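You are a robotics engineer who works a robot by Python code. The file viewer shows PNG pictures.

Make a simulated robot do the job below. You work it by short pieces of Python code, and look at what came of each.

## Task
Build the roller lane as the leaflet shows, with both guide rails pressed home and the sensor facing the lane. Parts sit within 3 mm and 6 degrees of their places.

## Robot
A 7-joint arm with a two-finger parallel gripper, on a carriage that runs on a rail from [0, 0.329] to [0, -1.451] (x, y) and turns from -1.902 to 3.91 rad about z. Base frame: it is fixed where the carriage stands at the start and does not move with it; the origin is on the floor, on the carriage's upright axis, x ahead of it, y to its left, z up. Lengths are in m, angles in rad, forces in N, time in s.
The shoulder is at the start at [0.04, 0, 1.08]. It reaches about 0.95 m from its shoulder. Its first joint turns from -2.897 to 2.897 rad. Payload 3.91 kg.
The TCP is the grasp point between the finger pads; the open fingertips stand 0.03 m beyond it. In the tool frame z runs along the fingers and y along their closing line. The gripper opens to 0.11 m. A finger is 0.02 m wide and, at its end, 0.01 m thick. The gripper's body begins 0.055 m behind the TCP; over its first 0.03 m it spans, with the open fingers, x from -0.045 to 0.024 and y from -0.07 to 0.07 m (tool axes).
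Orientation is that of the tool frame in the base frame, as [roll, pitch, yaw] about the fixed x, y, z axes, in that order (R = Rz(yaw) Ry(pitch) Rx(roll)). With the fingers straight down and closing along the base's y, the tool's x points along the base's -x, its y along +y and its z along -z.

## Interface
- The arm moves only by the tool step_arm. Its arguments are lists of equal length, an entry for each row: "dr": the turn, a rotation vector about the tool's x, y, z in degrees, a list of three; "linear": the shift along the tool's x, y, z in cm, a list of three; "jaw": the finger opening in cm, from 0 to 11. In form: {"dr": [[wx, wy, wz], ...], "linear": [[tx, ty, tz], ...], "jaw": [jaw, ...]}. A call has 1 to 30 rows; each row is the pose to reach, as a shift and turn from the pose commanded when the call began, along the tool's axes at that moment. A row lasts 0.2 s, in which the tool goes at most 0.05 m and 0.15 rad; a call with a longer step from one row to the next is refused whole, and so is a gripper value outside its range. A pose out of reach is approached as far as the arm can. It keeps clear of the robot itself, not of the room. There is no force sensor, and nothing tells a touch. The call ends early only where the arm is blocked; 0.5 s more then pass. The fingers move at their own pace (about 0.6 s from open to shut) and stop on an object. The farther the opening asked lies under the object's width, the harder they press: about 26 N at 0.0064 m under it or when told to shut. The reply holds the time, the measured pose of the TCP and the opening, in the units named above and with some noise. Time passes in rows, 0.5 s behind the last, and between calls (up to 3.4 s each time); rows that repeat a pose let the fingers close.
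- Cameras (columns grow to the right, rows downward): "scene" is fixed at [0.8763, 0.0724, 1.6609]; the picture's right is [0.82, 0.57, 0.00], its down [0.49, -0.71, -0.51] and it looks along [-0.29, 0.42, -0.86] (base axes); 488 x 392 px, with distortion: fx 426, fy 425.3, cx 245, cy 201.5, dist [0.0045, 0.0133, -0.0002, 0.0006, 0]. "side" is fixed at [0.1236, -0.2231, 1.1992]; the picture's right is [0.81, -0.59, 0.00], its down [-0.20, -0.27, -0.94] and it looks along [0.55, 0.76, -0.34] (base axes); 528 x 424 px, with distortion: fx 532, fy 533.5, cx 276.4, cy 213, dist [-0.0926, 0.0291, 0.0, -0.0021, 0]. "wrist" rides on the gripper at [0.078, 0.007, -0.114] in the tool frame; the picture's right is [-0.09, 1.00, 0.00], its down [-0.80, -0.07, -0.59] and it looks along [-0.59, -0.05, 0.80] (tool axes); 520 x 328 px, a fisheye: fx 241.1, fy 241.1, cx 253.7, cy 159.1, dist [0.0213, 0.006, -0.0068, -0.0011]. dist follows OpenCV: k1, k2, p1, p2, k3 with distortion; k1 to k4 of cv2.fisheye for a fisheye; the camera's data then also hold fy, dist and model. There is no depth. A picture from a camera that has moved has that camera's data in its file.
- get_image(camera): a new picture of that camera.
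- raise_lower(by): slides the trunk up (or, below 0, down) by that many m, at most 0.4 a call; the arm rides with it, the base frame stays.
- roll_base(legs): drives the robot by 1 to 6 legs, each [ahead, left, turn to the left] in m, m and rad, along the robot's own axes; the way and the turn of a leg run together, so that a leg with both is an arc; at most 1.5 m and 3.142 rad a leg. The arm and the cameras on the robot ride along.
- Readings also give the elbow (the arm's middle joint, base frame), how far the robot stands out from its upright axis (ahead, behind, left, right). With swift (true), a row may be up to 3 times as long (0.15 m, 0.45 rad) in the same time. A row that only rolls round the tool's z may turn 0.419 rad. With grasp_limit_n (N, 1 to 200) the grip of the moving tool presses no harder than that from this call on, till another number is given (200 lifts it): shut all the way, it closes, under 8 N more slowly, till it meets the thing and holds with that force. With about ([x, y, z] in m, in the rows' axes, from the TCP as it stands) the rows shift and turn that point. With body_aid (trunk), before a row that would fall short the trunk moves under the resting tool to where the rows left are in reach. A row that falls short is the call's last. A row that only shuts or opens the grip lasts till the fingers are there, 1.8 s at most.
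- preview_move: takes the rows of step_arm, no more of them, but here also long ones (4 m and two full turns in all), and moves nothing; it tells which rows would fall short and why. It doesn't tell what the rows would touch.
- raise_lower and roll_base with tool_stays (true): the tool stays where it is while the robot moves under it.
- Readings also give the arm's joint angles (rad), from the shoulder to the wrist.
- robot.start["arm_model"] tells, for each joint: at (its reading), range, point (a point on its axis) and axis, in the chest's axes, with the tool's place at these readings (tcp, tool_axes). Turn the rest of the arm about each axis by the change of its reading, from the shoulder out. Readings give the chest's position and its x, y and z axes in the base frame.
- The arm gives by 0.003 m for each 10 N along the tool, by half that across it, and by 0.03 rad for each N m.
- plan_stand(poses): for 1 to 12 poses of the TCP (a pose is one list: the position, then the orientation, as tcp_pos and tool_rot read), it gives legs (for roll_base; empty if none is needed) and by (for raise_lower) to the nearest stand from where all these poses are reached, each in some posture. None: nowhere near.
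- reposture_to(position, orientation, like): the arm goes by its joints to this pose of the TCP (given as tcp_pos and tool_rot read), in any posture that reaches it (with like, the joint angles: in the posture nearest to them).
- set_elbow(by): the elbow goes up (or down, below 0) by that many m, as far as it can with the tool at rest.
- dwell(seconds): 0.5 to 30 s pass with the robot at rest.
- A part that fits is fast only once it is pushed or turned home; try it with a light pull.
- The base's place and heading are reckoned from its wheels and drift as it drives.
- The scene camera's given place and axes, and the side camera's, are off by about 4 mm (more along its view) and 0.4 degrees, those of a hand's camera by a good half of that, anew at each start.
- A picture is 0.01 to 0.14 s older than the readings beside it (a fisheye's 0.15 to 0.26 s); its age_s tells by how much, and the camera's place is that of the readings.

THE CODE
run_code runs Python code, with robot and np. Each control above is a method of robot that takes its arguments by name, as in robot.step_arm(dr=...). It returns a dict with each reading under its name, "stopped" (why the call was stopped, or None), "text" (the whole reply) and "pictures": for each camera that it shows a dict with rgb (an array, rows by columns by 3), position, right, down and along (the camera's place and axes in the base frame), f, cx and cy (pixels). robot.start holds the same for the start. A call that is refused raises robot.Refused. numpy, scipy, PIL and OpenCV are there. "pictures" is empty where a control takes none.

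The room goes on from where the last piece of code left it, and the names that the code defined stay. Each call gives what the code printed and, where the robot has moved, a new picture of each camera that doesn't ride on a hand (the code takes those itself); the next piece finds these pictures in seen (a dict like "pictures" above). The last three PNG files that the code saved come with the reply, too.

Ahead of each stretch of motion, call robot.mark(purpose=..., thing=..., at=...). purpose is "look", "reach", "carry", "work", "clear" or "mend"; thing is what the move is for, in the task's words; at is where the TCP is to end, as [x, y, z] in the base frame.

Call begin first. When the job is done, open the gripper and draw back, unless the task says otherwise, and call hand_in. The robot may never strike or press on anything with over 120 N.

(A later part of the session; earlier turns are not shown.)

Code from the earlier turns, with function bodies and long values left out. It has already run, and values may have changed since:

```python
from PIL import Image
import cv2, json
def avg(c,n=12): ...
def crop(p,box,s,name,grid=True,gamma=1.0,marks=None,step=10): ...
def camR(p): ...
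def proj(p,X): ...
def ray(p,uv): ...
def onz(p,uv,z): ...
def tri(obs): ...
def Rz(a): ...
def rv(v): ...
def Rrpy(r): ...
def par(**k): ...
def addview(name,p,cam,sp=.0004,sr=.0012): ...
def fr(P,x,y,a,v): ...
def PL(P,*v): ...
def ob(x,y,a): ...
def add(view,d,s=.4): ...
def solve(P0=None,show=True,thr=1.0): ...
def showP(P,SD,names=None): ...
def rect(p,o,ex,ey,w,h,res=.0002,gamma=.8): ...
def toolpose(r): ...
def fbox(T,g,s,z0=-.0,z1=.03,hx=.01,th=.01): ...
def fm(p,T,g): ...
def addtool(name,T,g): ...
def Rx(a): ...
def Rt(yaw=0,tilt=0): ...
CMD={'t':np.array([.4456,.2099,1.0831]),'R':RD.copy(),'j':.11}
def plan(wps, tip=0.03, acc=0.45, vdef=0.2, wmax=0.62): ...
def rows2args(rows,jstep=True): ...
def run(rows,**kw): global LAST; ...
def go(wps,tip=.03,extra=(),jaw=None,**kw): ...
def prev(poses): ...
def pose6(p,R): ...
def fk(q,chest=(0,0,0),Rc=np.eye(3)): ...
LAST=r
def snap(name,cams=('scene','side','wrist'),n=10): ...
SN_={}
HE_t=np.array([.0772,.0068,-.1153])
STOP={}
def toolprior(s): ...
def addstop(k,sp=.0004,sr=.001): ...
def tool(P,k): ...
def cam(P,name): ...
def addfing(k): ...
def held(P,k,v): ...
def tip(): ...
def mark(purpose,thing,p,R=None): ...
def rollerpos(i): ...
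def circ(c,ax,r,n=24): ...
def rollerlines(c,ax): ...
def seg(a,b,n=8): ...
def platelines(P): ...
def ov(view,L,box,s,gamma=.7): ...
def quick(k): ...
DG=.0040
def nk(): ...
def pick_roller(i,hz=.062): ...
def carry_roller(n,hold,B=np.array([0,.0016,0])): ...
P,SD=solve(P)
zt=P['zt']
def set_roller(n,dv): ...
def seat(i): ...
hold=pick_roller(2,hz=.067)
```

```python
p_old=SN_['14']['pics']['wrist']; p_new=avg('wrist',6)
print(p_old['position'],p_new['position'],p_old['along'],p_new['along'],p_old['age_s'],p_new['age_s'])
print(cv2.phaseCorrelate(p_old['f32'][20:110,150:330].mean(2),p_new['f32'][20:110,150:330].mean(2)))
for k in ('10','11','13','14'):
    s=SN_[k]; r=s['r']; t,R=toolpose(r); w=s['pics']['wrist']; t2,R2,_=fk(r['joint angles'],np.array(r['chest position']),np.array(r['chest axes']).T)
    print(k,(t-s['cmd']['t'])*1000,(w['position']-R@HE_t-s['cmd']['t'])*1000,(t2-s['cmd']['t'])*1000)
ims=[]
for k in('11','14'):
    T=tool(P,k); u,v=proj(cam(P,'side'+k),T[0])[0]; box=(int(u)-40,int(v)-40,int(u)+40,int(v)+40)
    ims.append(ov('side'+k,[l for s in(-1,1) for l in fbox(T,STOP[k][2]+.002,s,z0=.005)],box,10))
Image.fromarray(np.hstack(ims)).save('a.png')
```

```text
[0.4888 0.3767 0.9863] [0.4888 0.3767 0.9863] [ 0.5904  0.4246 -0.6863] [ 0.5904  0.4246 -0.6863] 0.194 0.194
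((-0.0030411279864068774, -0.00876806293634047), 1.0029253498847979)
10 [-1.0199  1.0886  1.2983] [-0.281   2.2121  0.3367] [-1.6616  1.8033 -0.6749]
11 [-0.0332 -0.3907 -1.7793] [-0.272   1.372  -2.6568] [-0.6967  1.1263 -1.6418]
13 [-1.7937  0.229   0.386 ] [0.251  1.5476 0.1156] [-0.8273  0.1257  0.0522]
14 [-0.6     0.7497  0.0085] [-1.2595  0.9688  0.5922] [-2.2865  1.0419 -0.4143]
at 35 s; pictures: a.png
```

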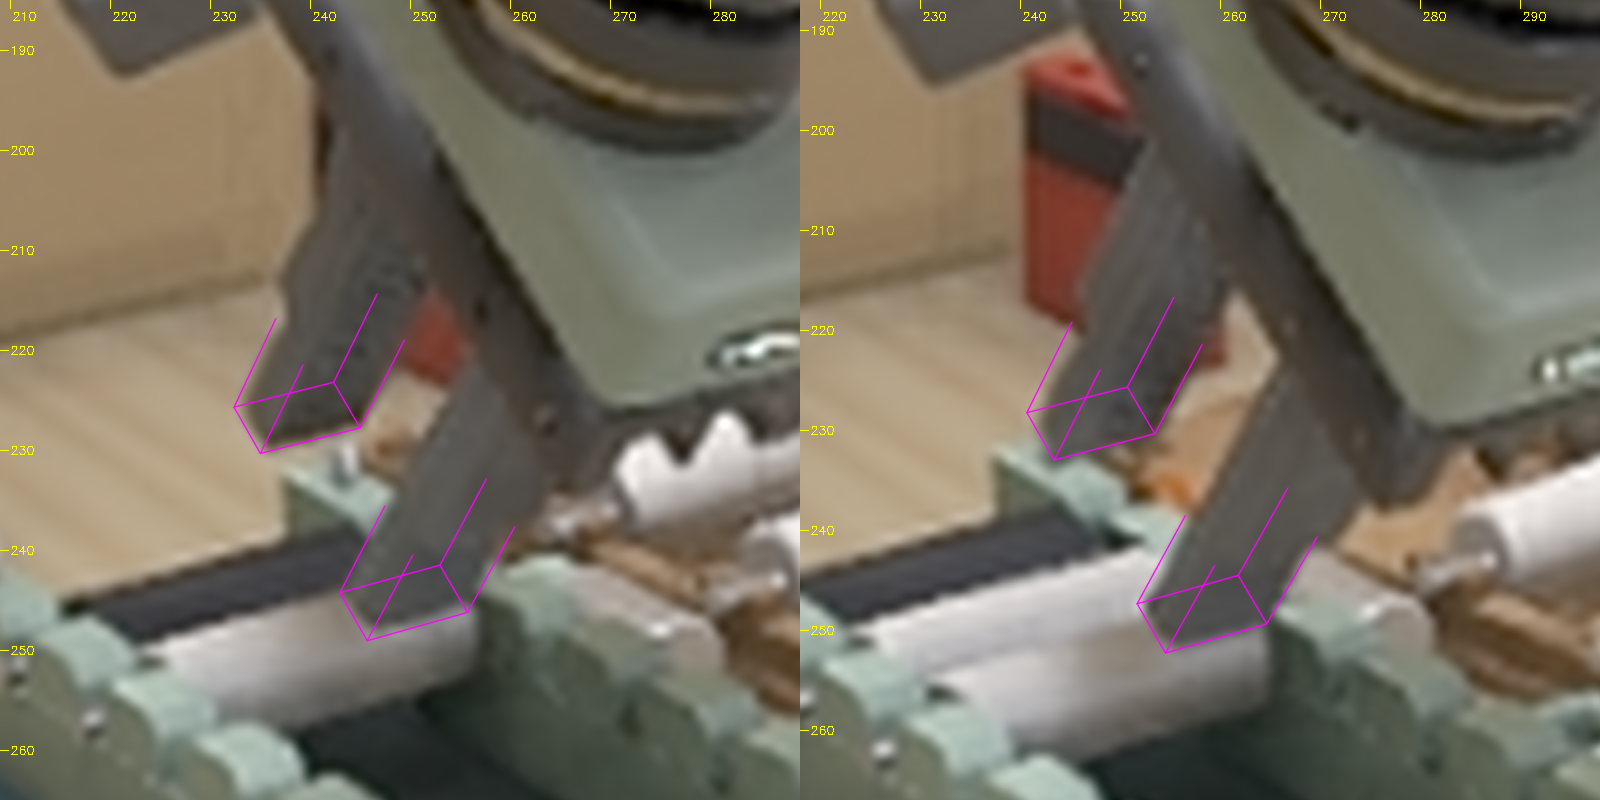

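```python
hold=pick_roller(3,hz=.067); hold[0]+=.0005
off=carry_roller(4,hold,B=np.array([-.0008,.0008,.0004]))
```

```text
rows 11 t=38.3 stopped=None tcp=[0.6979 0.5034 0.8437] err(mm)=[-0.7  1.   1.1] rot err(mrad)=[-2.5 -1.3  1.6] grip=0.0186 q=[-0.241, 1.117, 0.03, 1.033, -0.037, 0.993, 0.152] chest=[-0.0003, 0.332, 1.0794]
15 tool-cmd mm [-0.15  0.92  0.01] mrad [-3.2 -0.3  1.4]
roller in hand [ 0.6979  0.5591 26.4109]
rows 10 t=40.7 stopped=None tcp=[0.5662 0.4276 0.8653] err(mm)=[-0.2  1.3  0.4] rot err(mrad)=[-2.4  2.   0.1] grip=0.0186 q=[0.403, 0.876, 0.483, 1.765, 0.421, 0.653, -0.415] chest=[-0.0002, 0.3321, 1.0794]
16 tool-cmd mm [-0.04  2.28 -0.16] mrad [-2.5  2.2 -1. ]
roller - seat [ 0.7267  1.4303 15.4004]
at 41 s; pictures: scene, side, a.png, b.png
```

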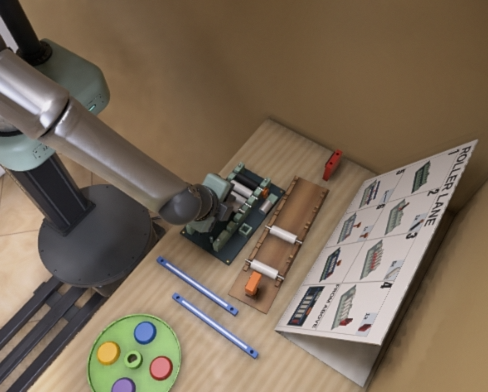

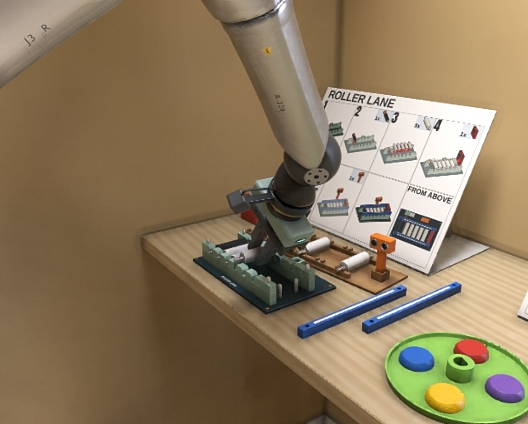

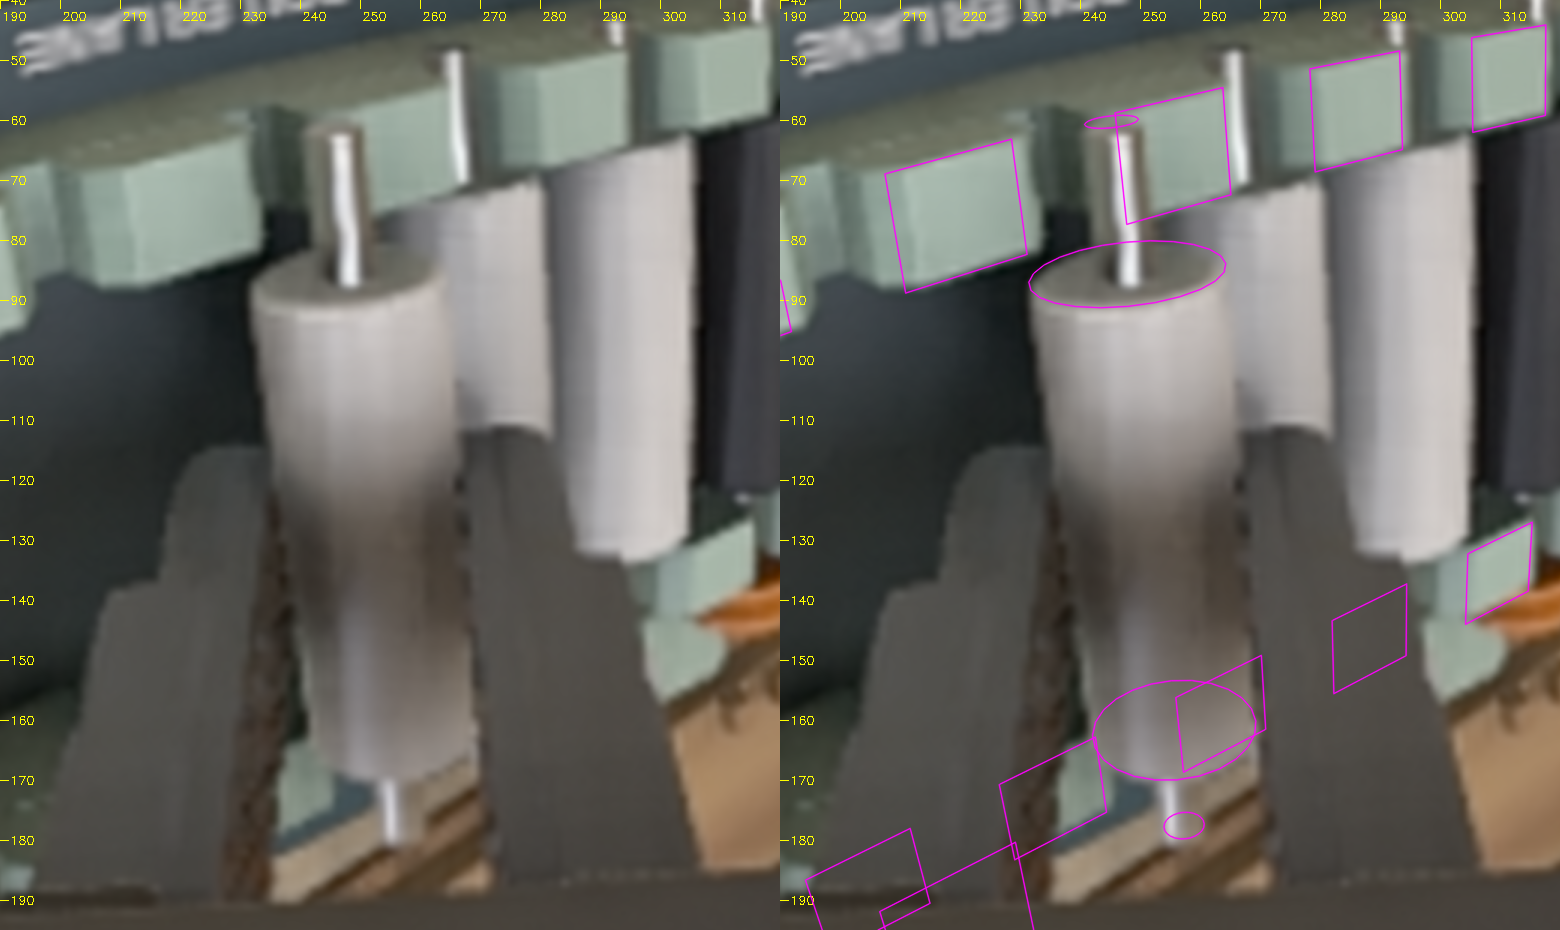

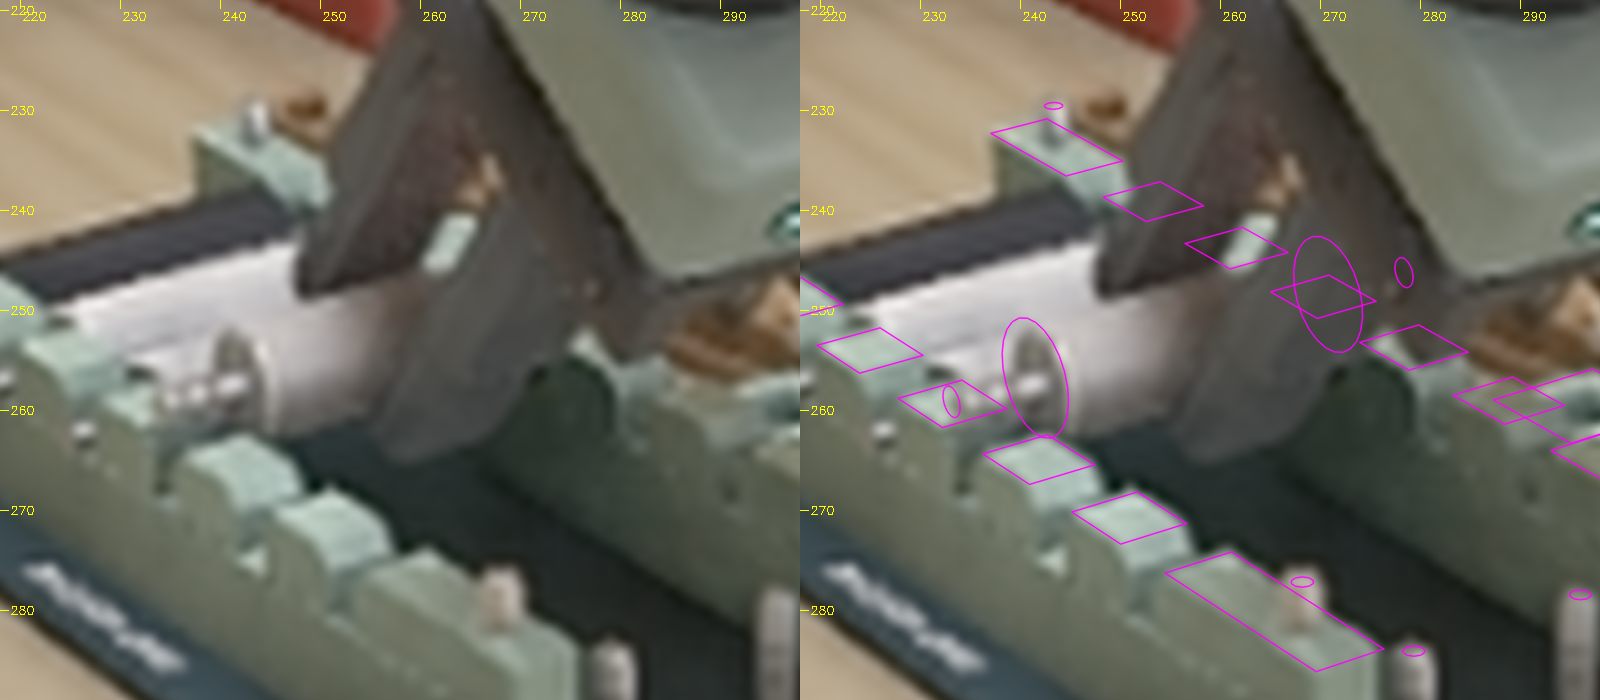

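```python
set_roller(4,np.array([-.0014,-.0007,-.0147]))
```

```text
rows 3 t=41.5 stopped=None tcp=[0.5663 0.4274 0.8509] err(mm)=[1.3 1.8 0.7] rot err(mrad)=[-0.4  1.  -1.1] grip=0.0186 q=[0.407, 0.904, 0.483, 1.763, 0.419, 0.634, -0.431] chest=[-0.0003, 0.3322, 1.0794]
rows 5 t=43.1 stopped=None tcp=[0.5658 0.4103 0.8889] err(mm)=[0.8 0.3 0.4] rot err(mrad)=[-3.4  2.   0.1] grip=0.0277 q=[0.438, 0.827, 0.485, 1.768, 0.415, 0.709, -0.415] chest=[-0.0002, 0.332, 1.0794]
17 tool-cmd mm [ 0.27  0.24 -0.05] mrad [-1.5  1.2 -0.8]
at 43 s; pictures: scene, side, a.png, b.png
```

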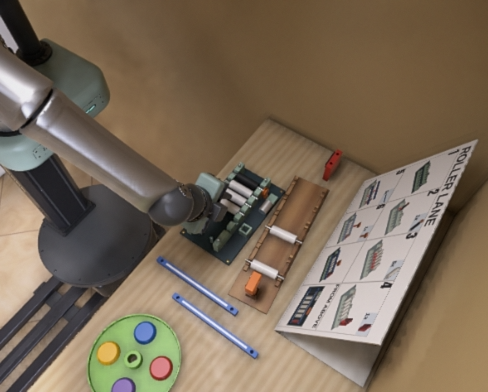

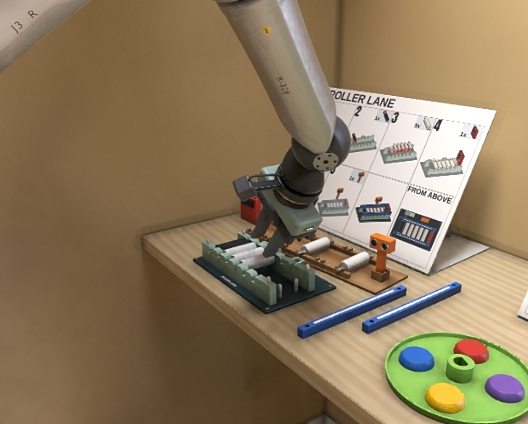

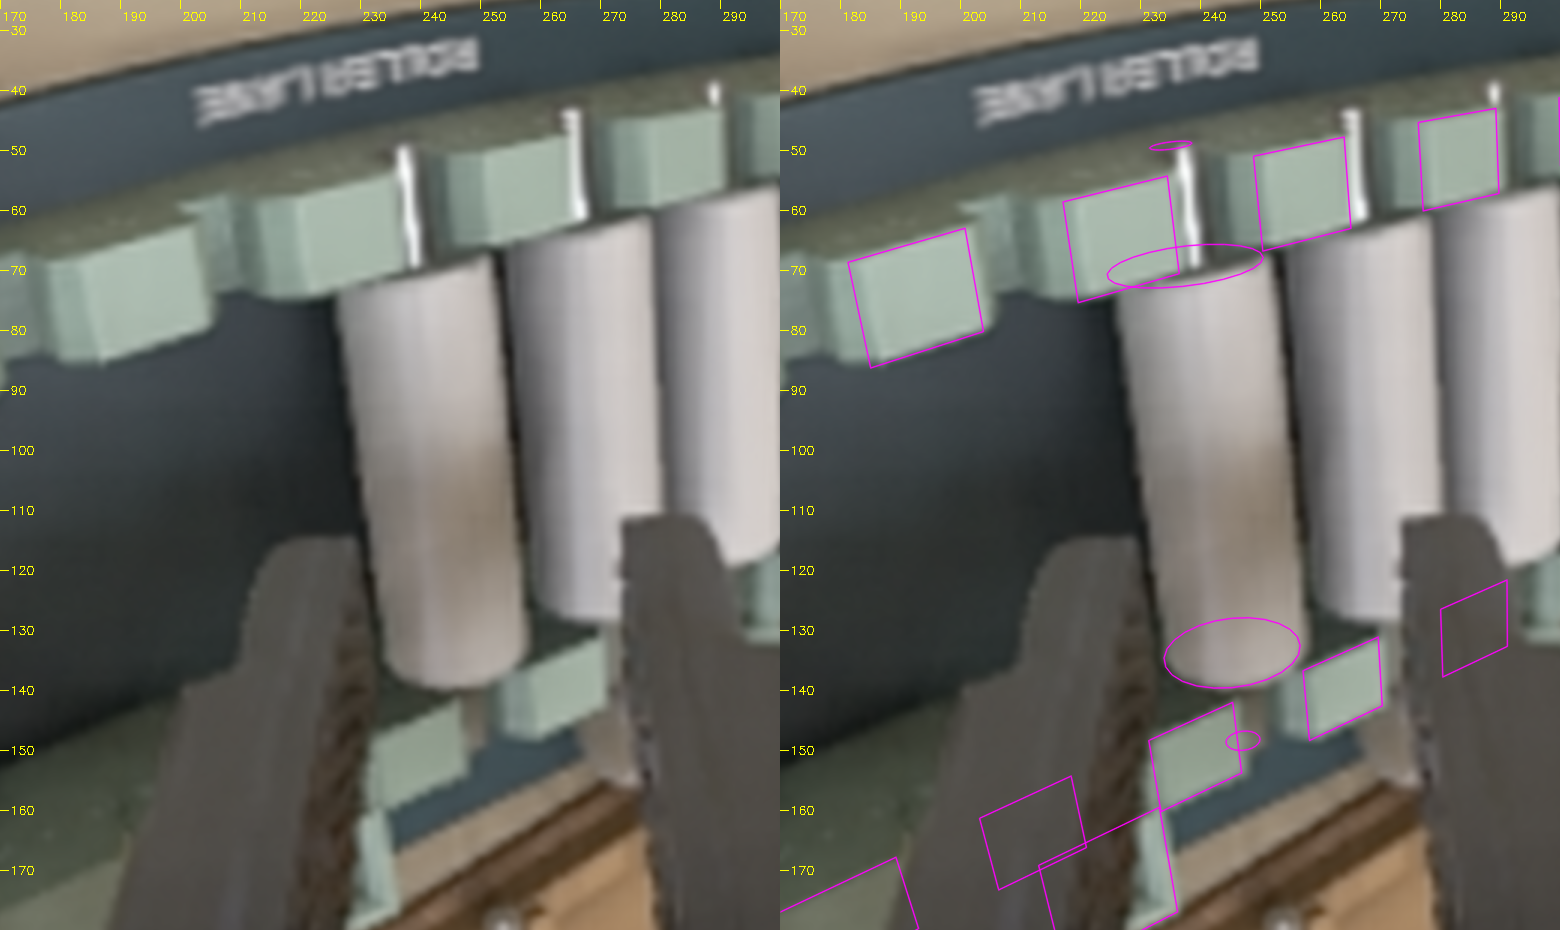

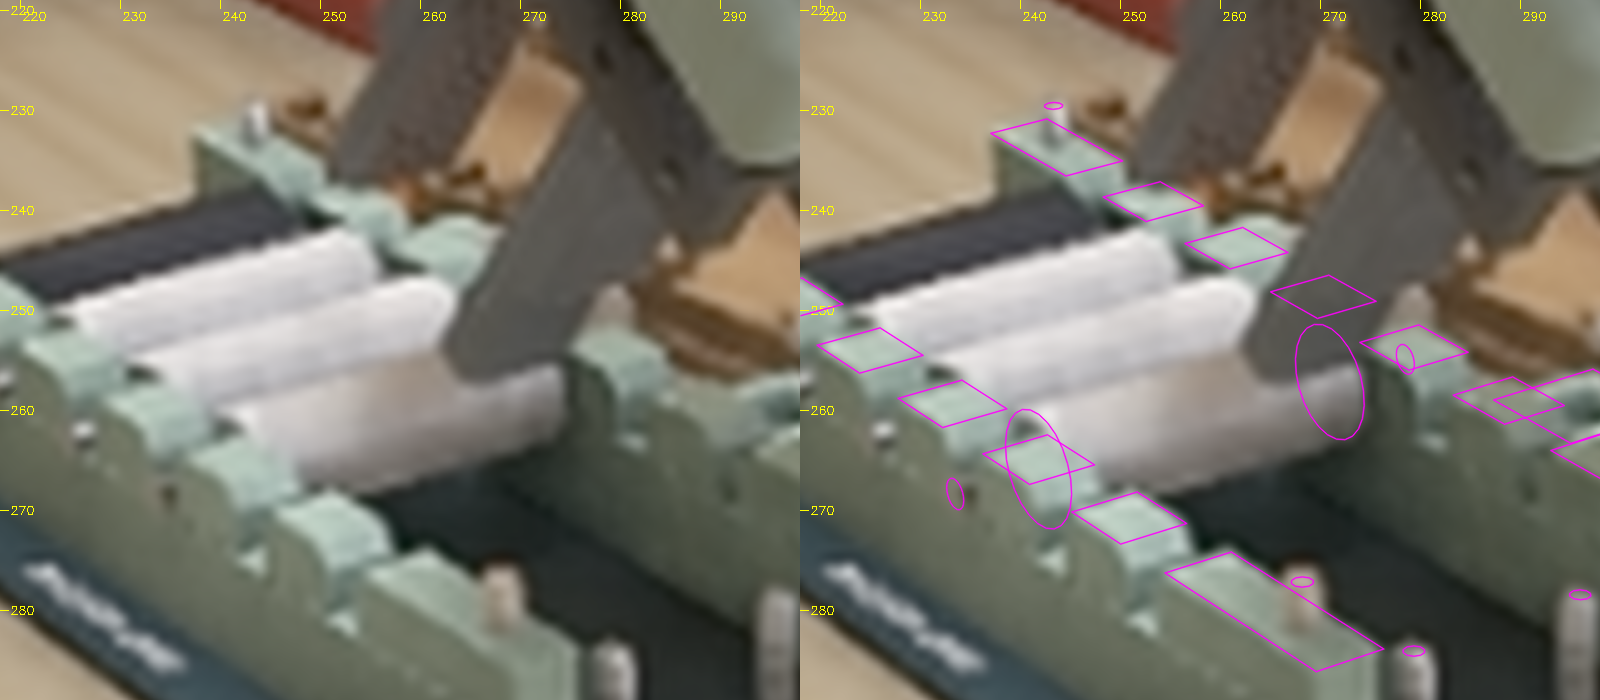

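```python
hold=pick_roller(4,hz=.067)
off=carry_roller(5,hold,B=np.array([-.0003,.0012,.0003]))
```

```text
rows 11 t=46.0 stopped=None tcp=[0.7038 0.457  0.8432] err(mm)=[-0.5  0.2  0.6] rot err(mrad)=[-1.6 -0.2  1.6] grip=0.0188 q=[-0.168, 1.103, 0.037, 1.063, -0.042, 0.977, 0.084] chest=[-0.0003, 0.3321, 1.0794]
18 tool-cmd mm [-0.01  0.48  0.17] mrad [-1.4 -0.2  1.8]
roller in hand [ 0.7856  0.9611 26.5654]
rows 10 t=48.4 stopped=None tcp=[0.5632 0.4006 0.8653] err(mm)=[-2.3  0.9  0.1] rot err(mrad)=[-1.4  2.   2.1] grip=0.0187 q=[0.447, 0.871, 0.473, 1.765, 0.415, 0.686, -0.454] chest=[-0.0003, 0.3321, 1.0794]
19 tool-cmd mm [-2.32  1.48  0.5 ] mrad [-1.2  2.9  1.8]
roller - seat [-2.1144  0.2515 16.1812]
at 48 s; pictures: scene, side, a.png, b.png
```

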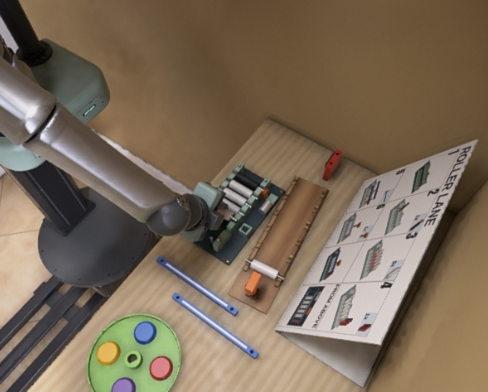

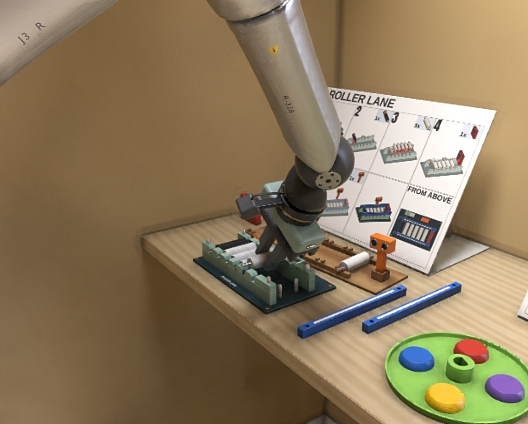

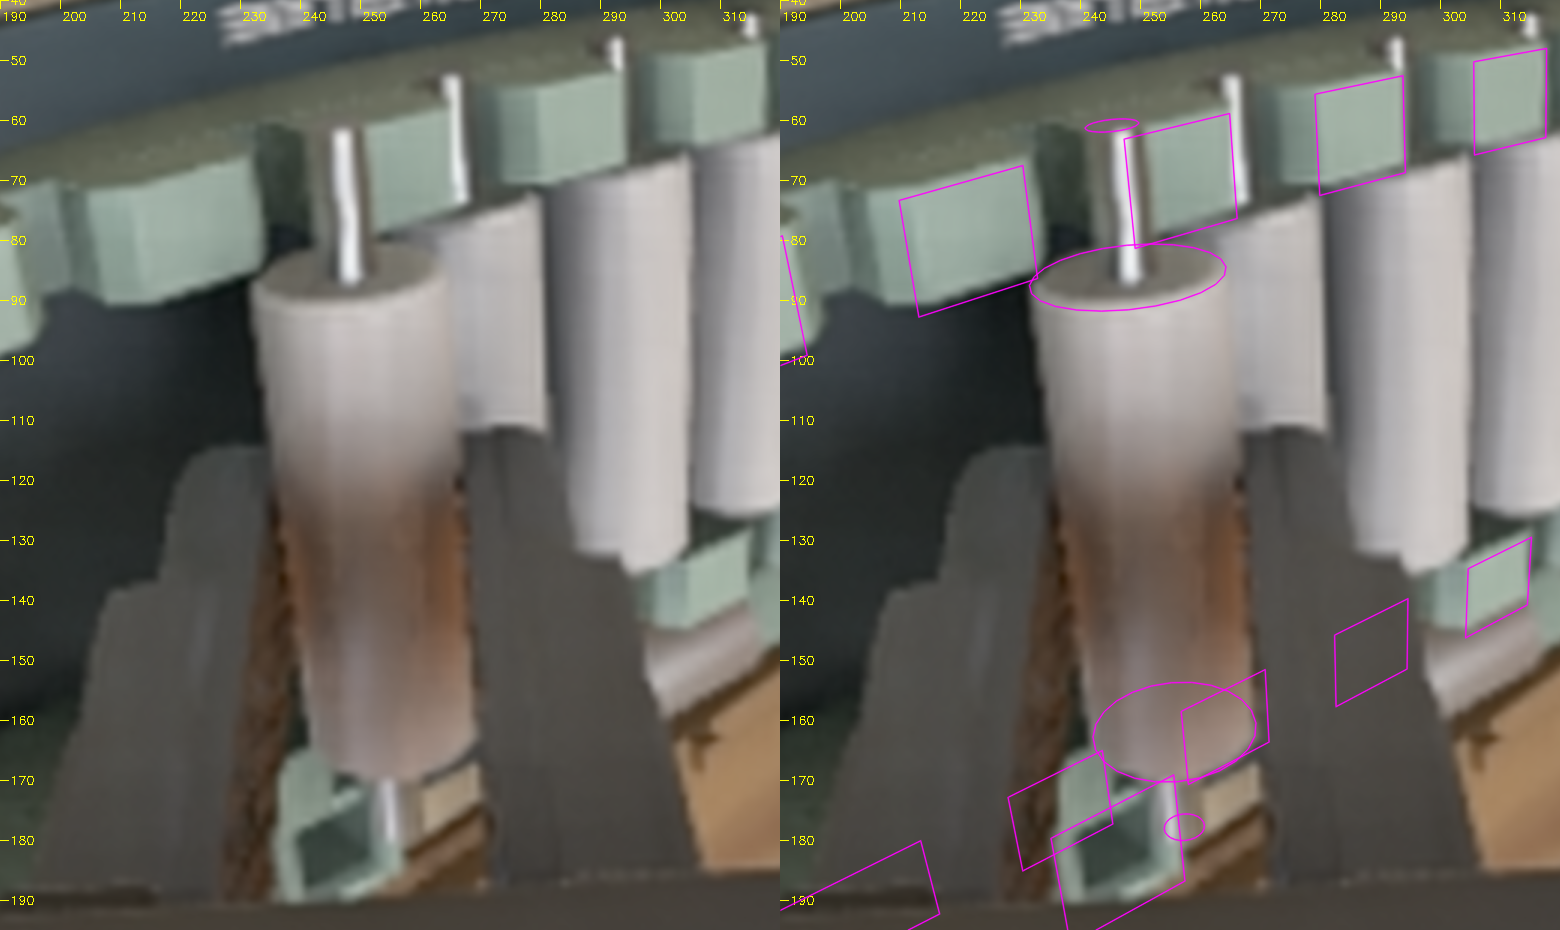

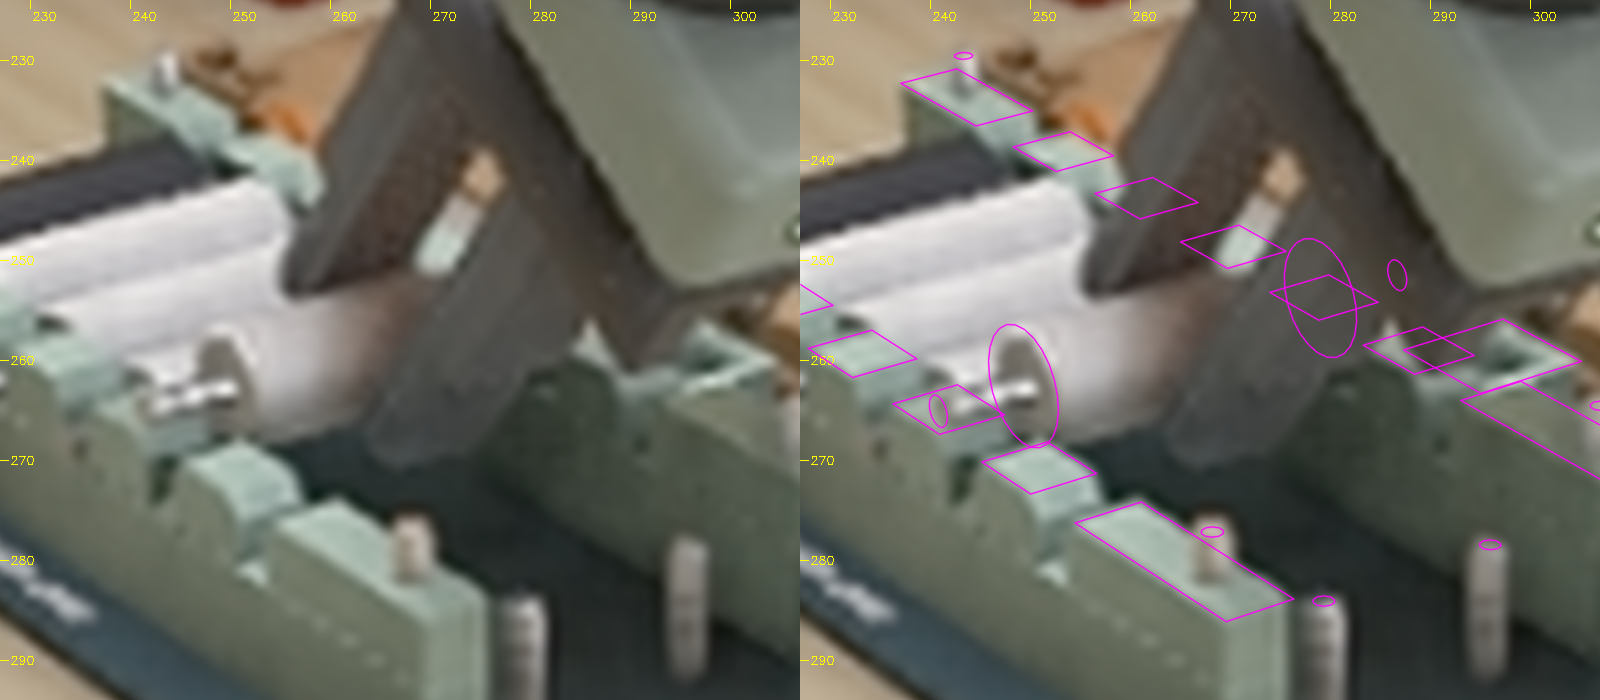

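```python
set_roller(5,np.array([.0009,-.0002,-.0153]))
```

```text
rows 3 t=49.2 stopped=None tcp=[0.5662 0.4    0.8493] err(mm)=[-0.2  0.5 -0.6] rot err(mrad)=[-1.4  2.   3.1] grip=0.0187 q=[0.443, 0.908, 0.469, 1.751, 0.41, 0.668, -0.468] chest=[-0.0003, 0.3321, 1.0794]
rows 5 t=50.8 stopped=None tcp=[0.5659 0.3845 0.8884] err(mm)=[-0.5  0.6  0.3] rot err(mrad)=[-1.4  2.   3.1] grip=0.0276 q=[0.475, 0.829, 0.469, 1.754, 0.408, 0.747, -0.449] chest=[-0.0004, 0.3321, 1.0794]
20 tool-cmd mm [-0.02  0.33  0.28] mrad [-1.   1.5  2.1]
at 51 s; pictures: scene, side, a.png, b.png
```

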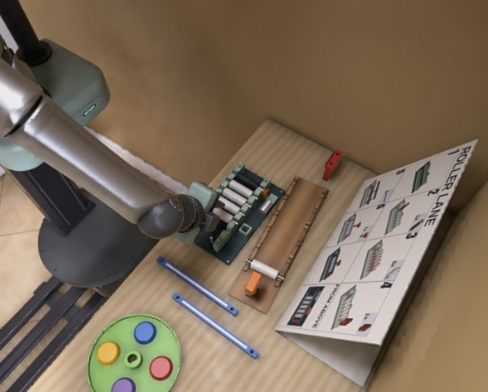

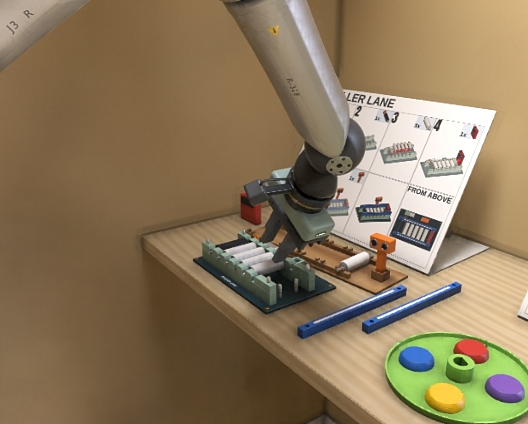

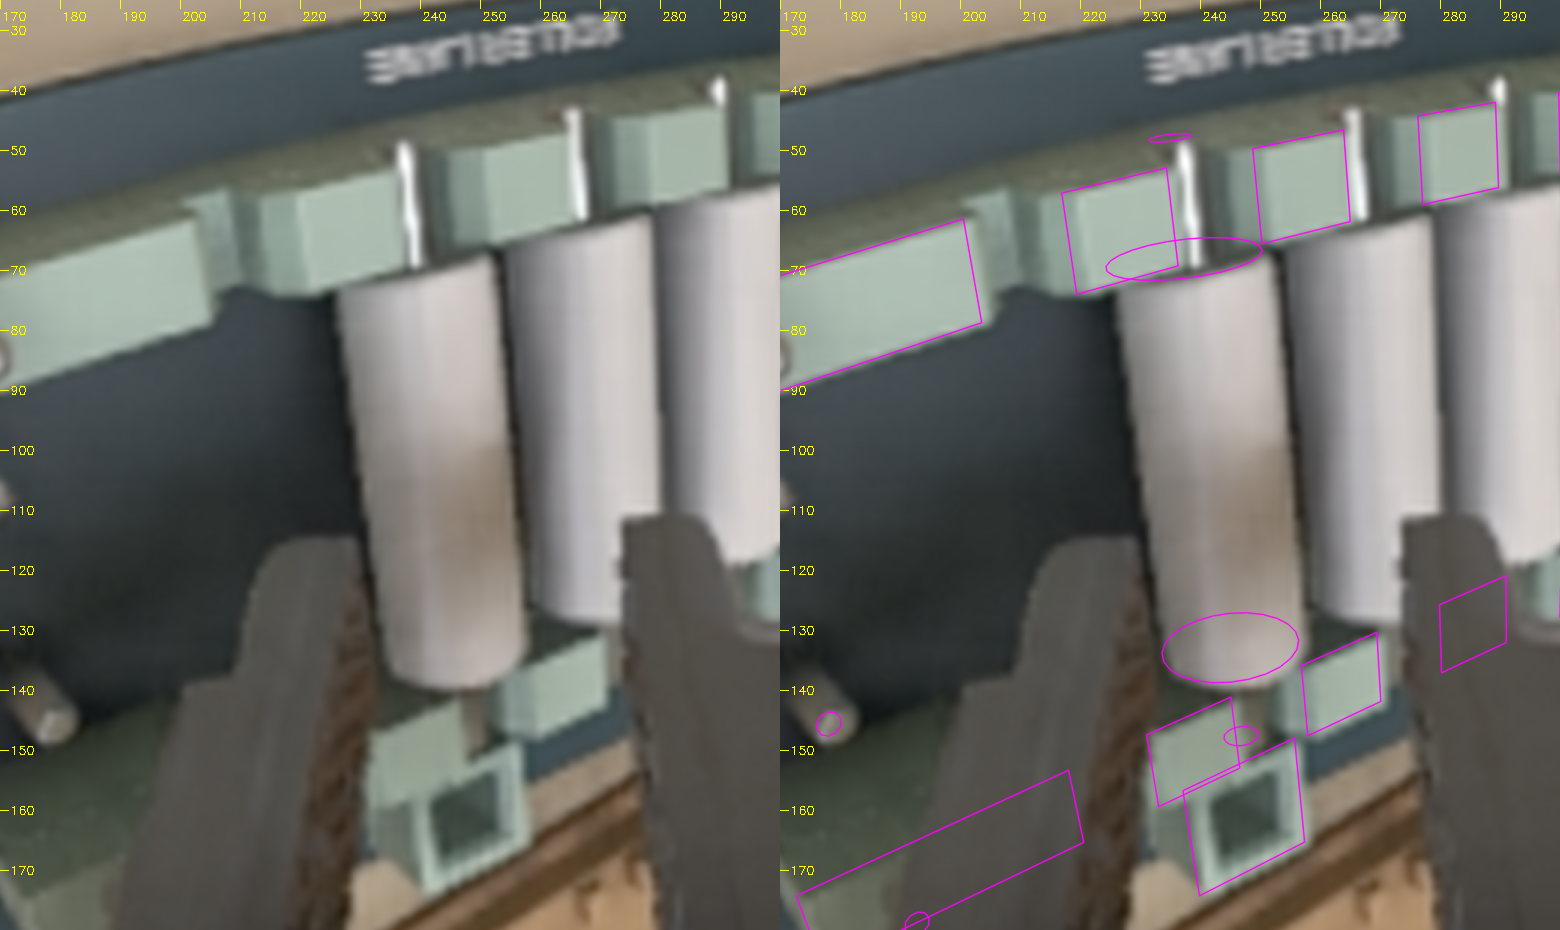

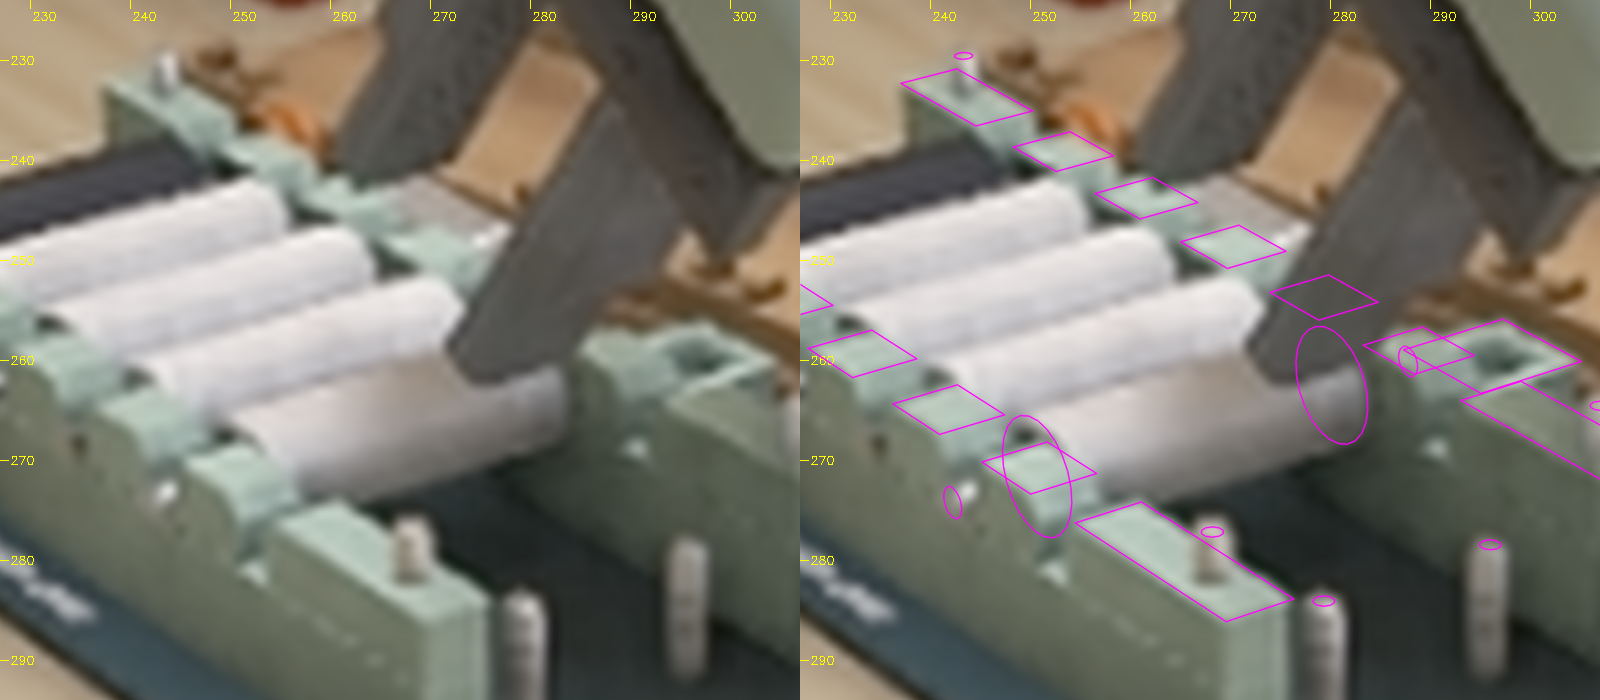

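```python
g=rollerpos(6)-[0,0,DG]-np.array([-.0006,.0008,0])
mark('reach','white roller',g,Rt(.122))
go([dict(p=[g[0],g[1]+.002,zt+.068],R=Rt(.122),j=.028,b=.028),dict(p=g+[0,0,.022],b=.004),dict(p=g,v=.06)],extra=[.012])
k=nk(); snap(k,n=4); t,R=quick(k); hold=R.T@(rollerpos(6)-t); print('roller in hand',hold*1000); hold[1]=0
assert .0175<LAST['grip_width']<.0205
off=carry_roller(6,hold,B=np.array([-.0007,.0012,.0003]))
```

```text
rows 11 t=53.7 stopped=None tcp=[0.7131 0.3666 0.8441] err(mm)=[-1.8  1.   1.9] rot err(mrad)=[-2.5 -1.3  1.6] grip=0.0189 q=[-0.03, 1.098, 0.042, 1.072, -0.049, 0.97, -0.045] chest=[-0.0003, 0.332, 1.0794]
21 tool-cmd mm [-1.51  0.8   0.91] mrad [-2.2 -2.1  1.1]
roller in hand [-0.8546 -0.0447 26.9152]
rows 10 t=56.0 stopped=None tcp=[0.5643 0.3736 0.8644] err(mm)=[-0.   0.2 -1.1] rot err(mrad)=[ 2.6 -4.   1.1] grip=0.0184 q=[0.489, 0.876, 0.461, 1.752, 0.41, 0.717, -0.494] chest=[-0.0003, 0.332, 1.0794]
22 tool-cmd mm [ 0.08  0.61 -0.94] mrad [ 3.4 -3.4  0.1]
roller - seat [ 0.854  -0.5108 14.8153]
at 56 s; pictures: scene, side, a.png, b.png
```

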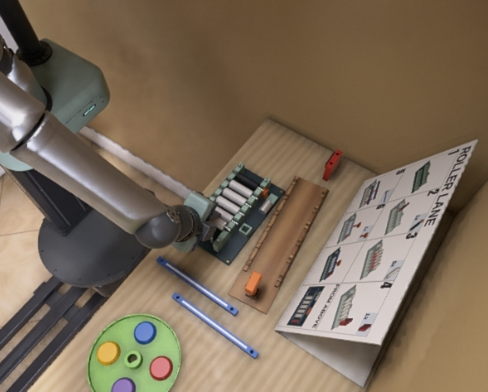

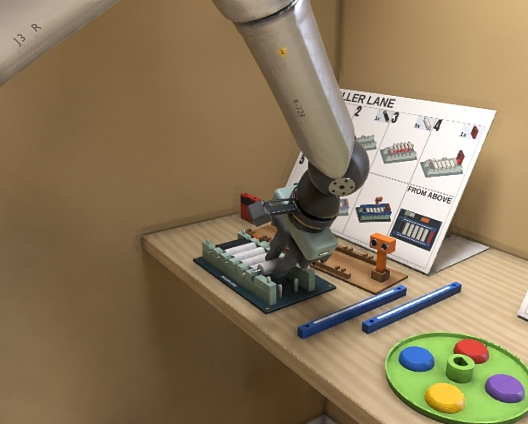

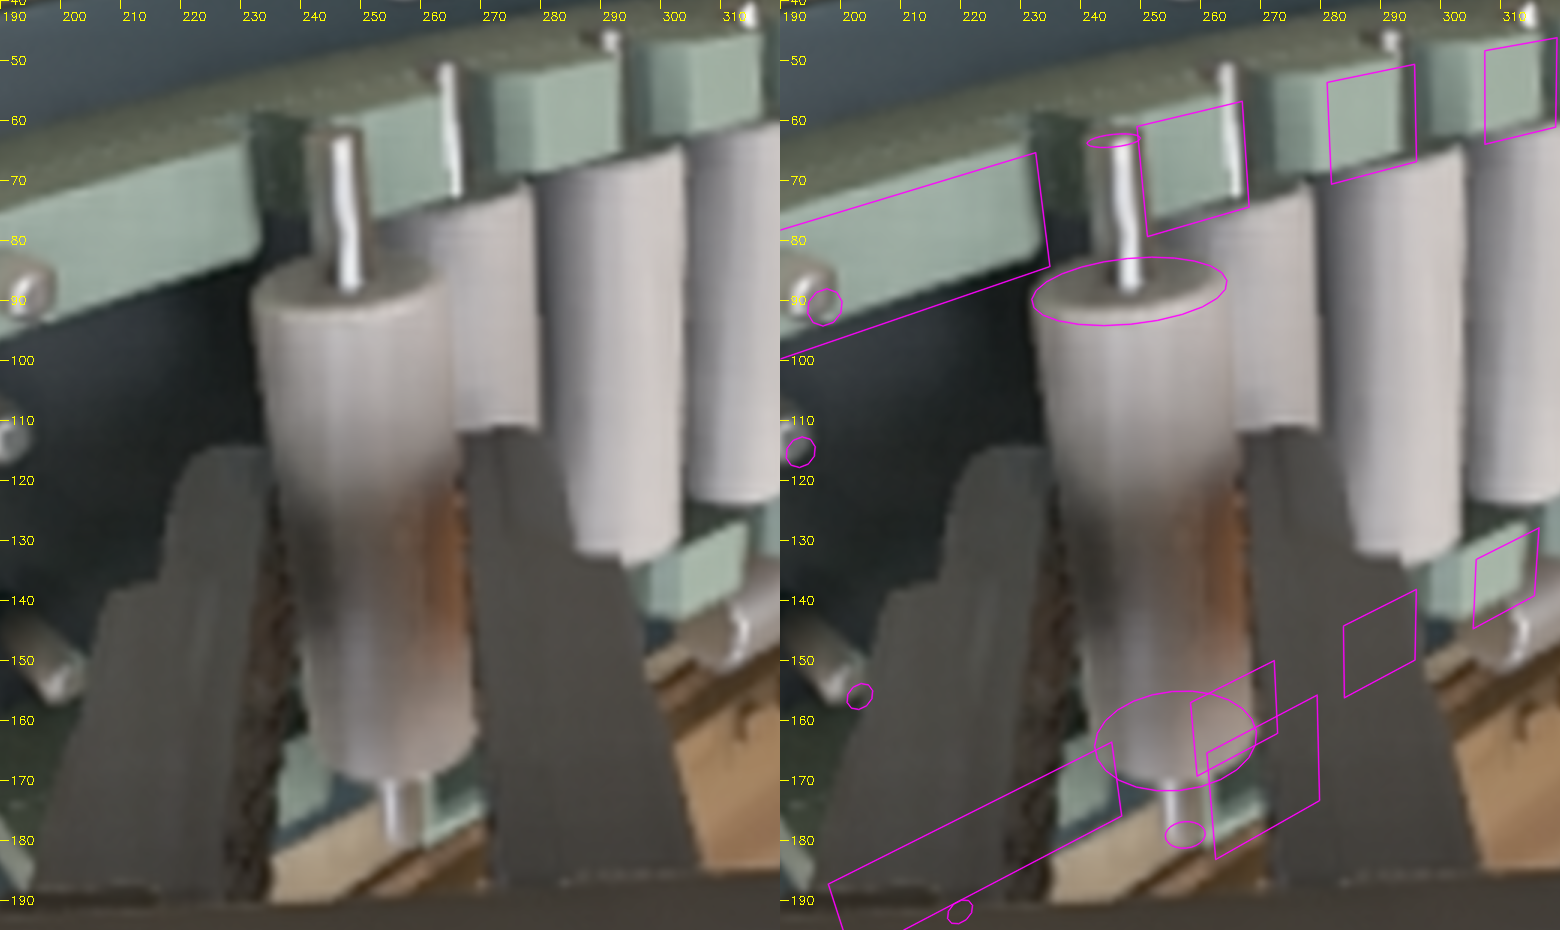

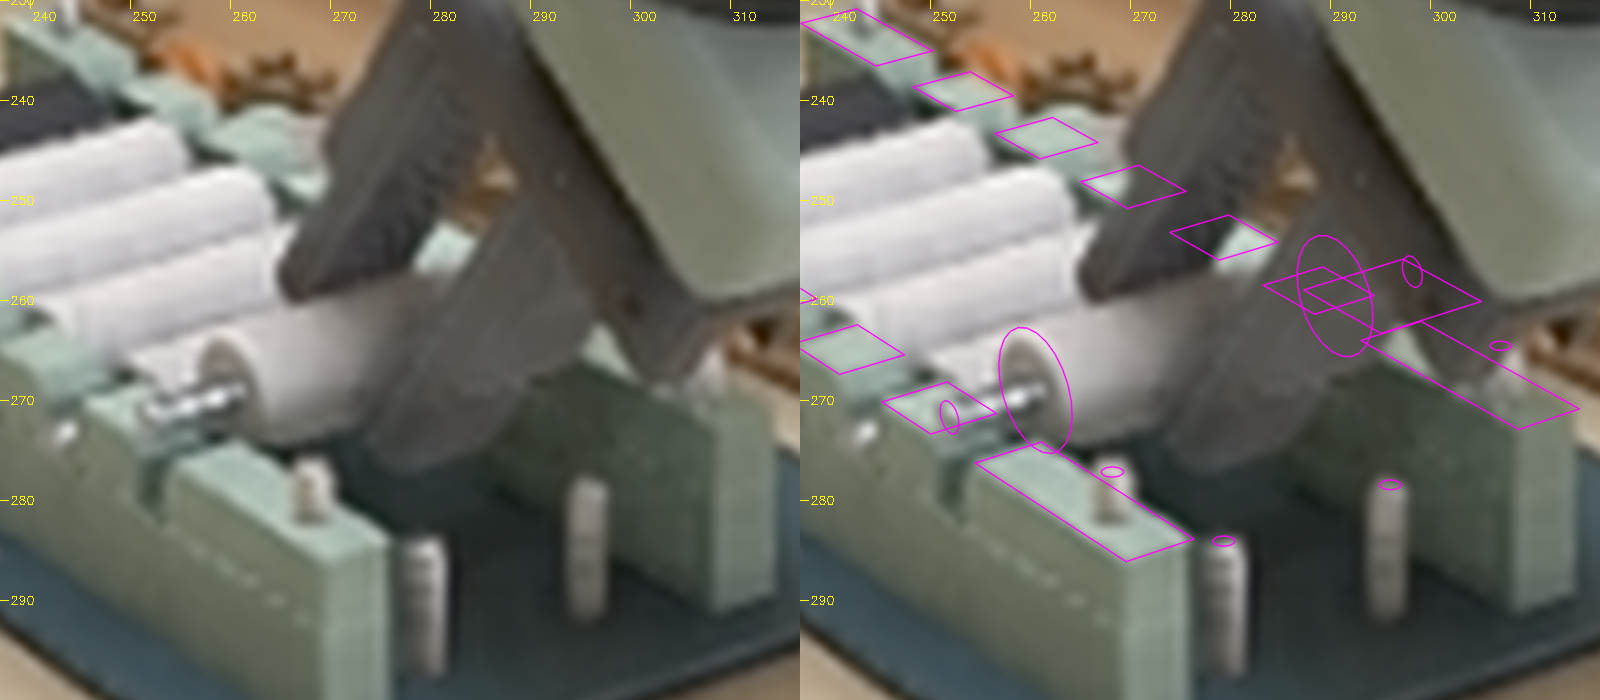

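```python
set_roller(6,np.array([-.0005,-.0002,-.0146]))
```

```text
rows 3 t=57.0 stopped=None tcp=[0.5641 0.3741 0.8508] err(mm)=[ 0.3  0.9 -0.1] rot err(mrad)=[ 1.6 -3.   0.1] grip=0.0184 q=[0.489, 0.902, 0.459, 1.754, 0.41, 0.691, -0.508] chest=[-0.0003, 0.3321, 1.0794]
rows 5 t=58.7 stopped=None tcp=[0.5624 0.3581 0.8883] err(mm)=[-1.4  0.6 -0.8] rot err(mrad)=[ 1.6 -3.   0.1] grip=0.0276 q=[0.517, 0.827, 0.461, 1.754, 0.407, 0.771, -0.49] chest=[-0.0003, 0.3321, 1.0794]
23 tool-cmd mm [-0.67  1.14 -0.92] mrad [ 2.2 -3.6 -0.9]
at 59 s; pictures: scene, side, a.png, b.png
```

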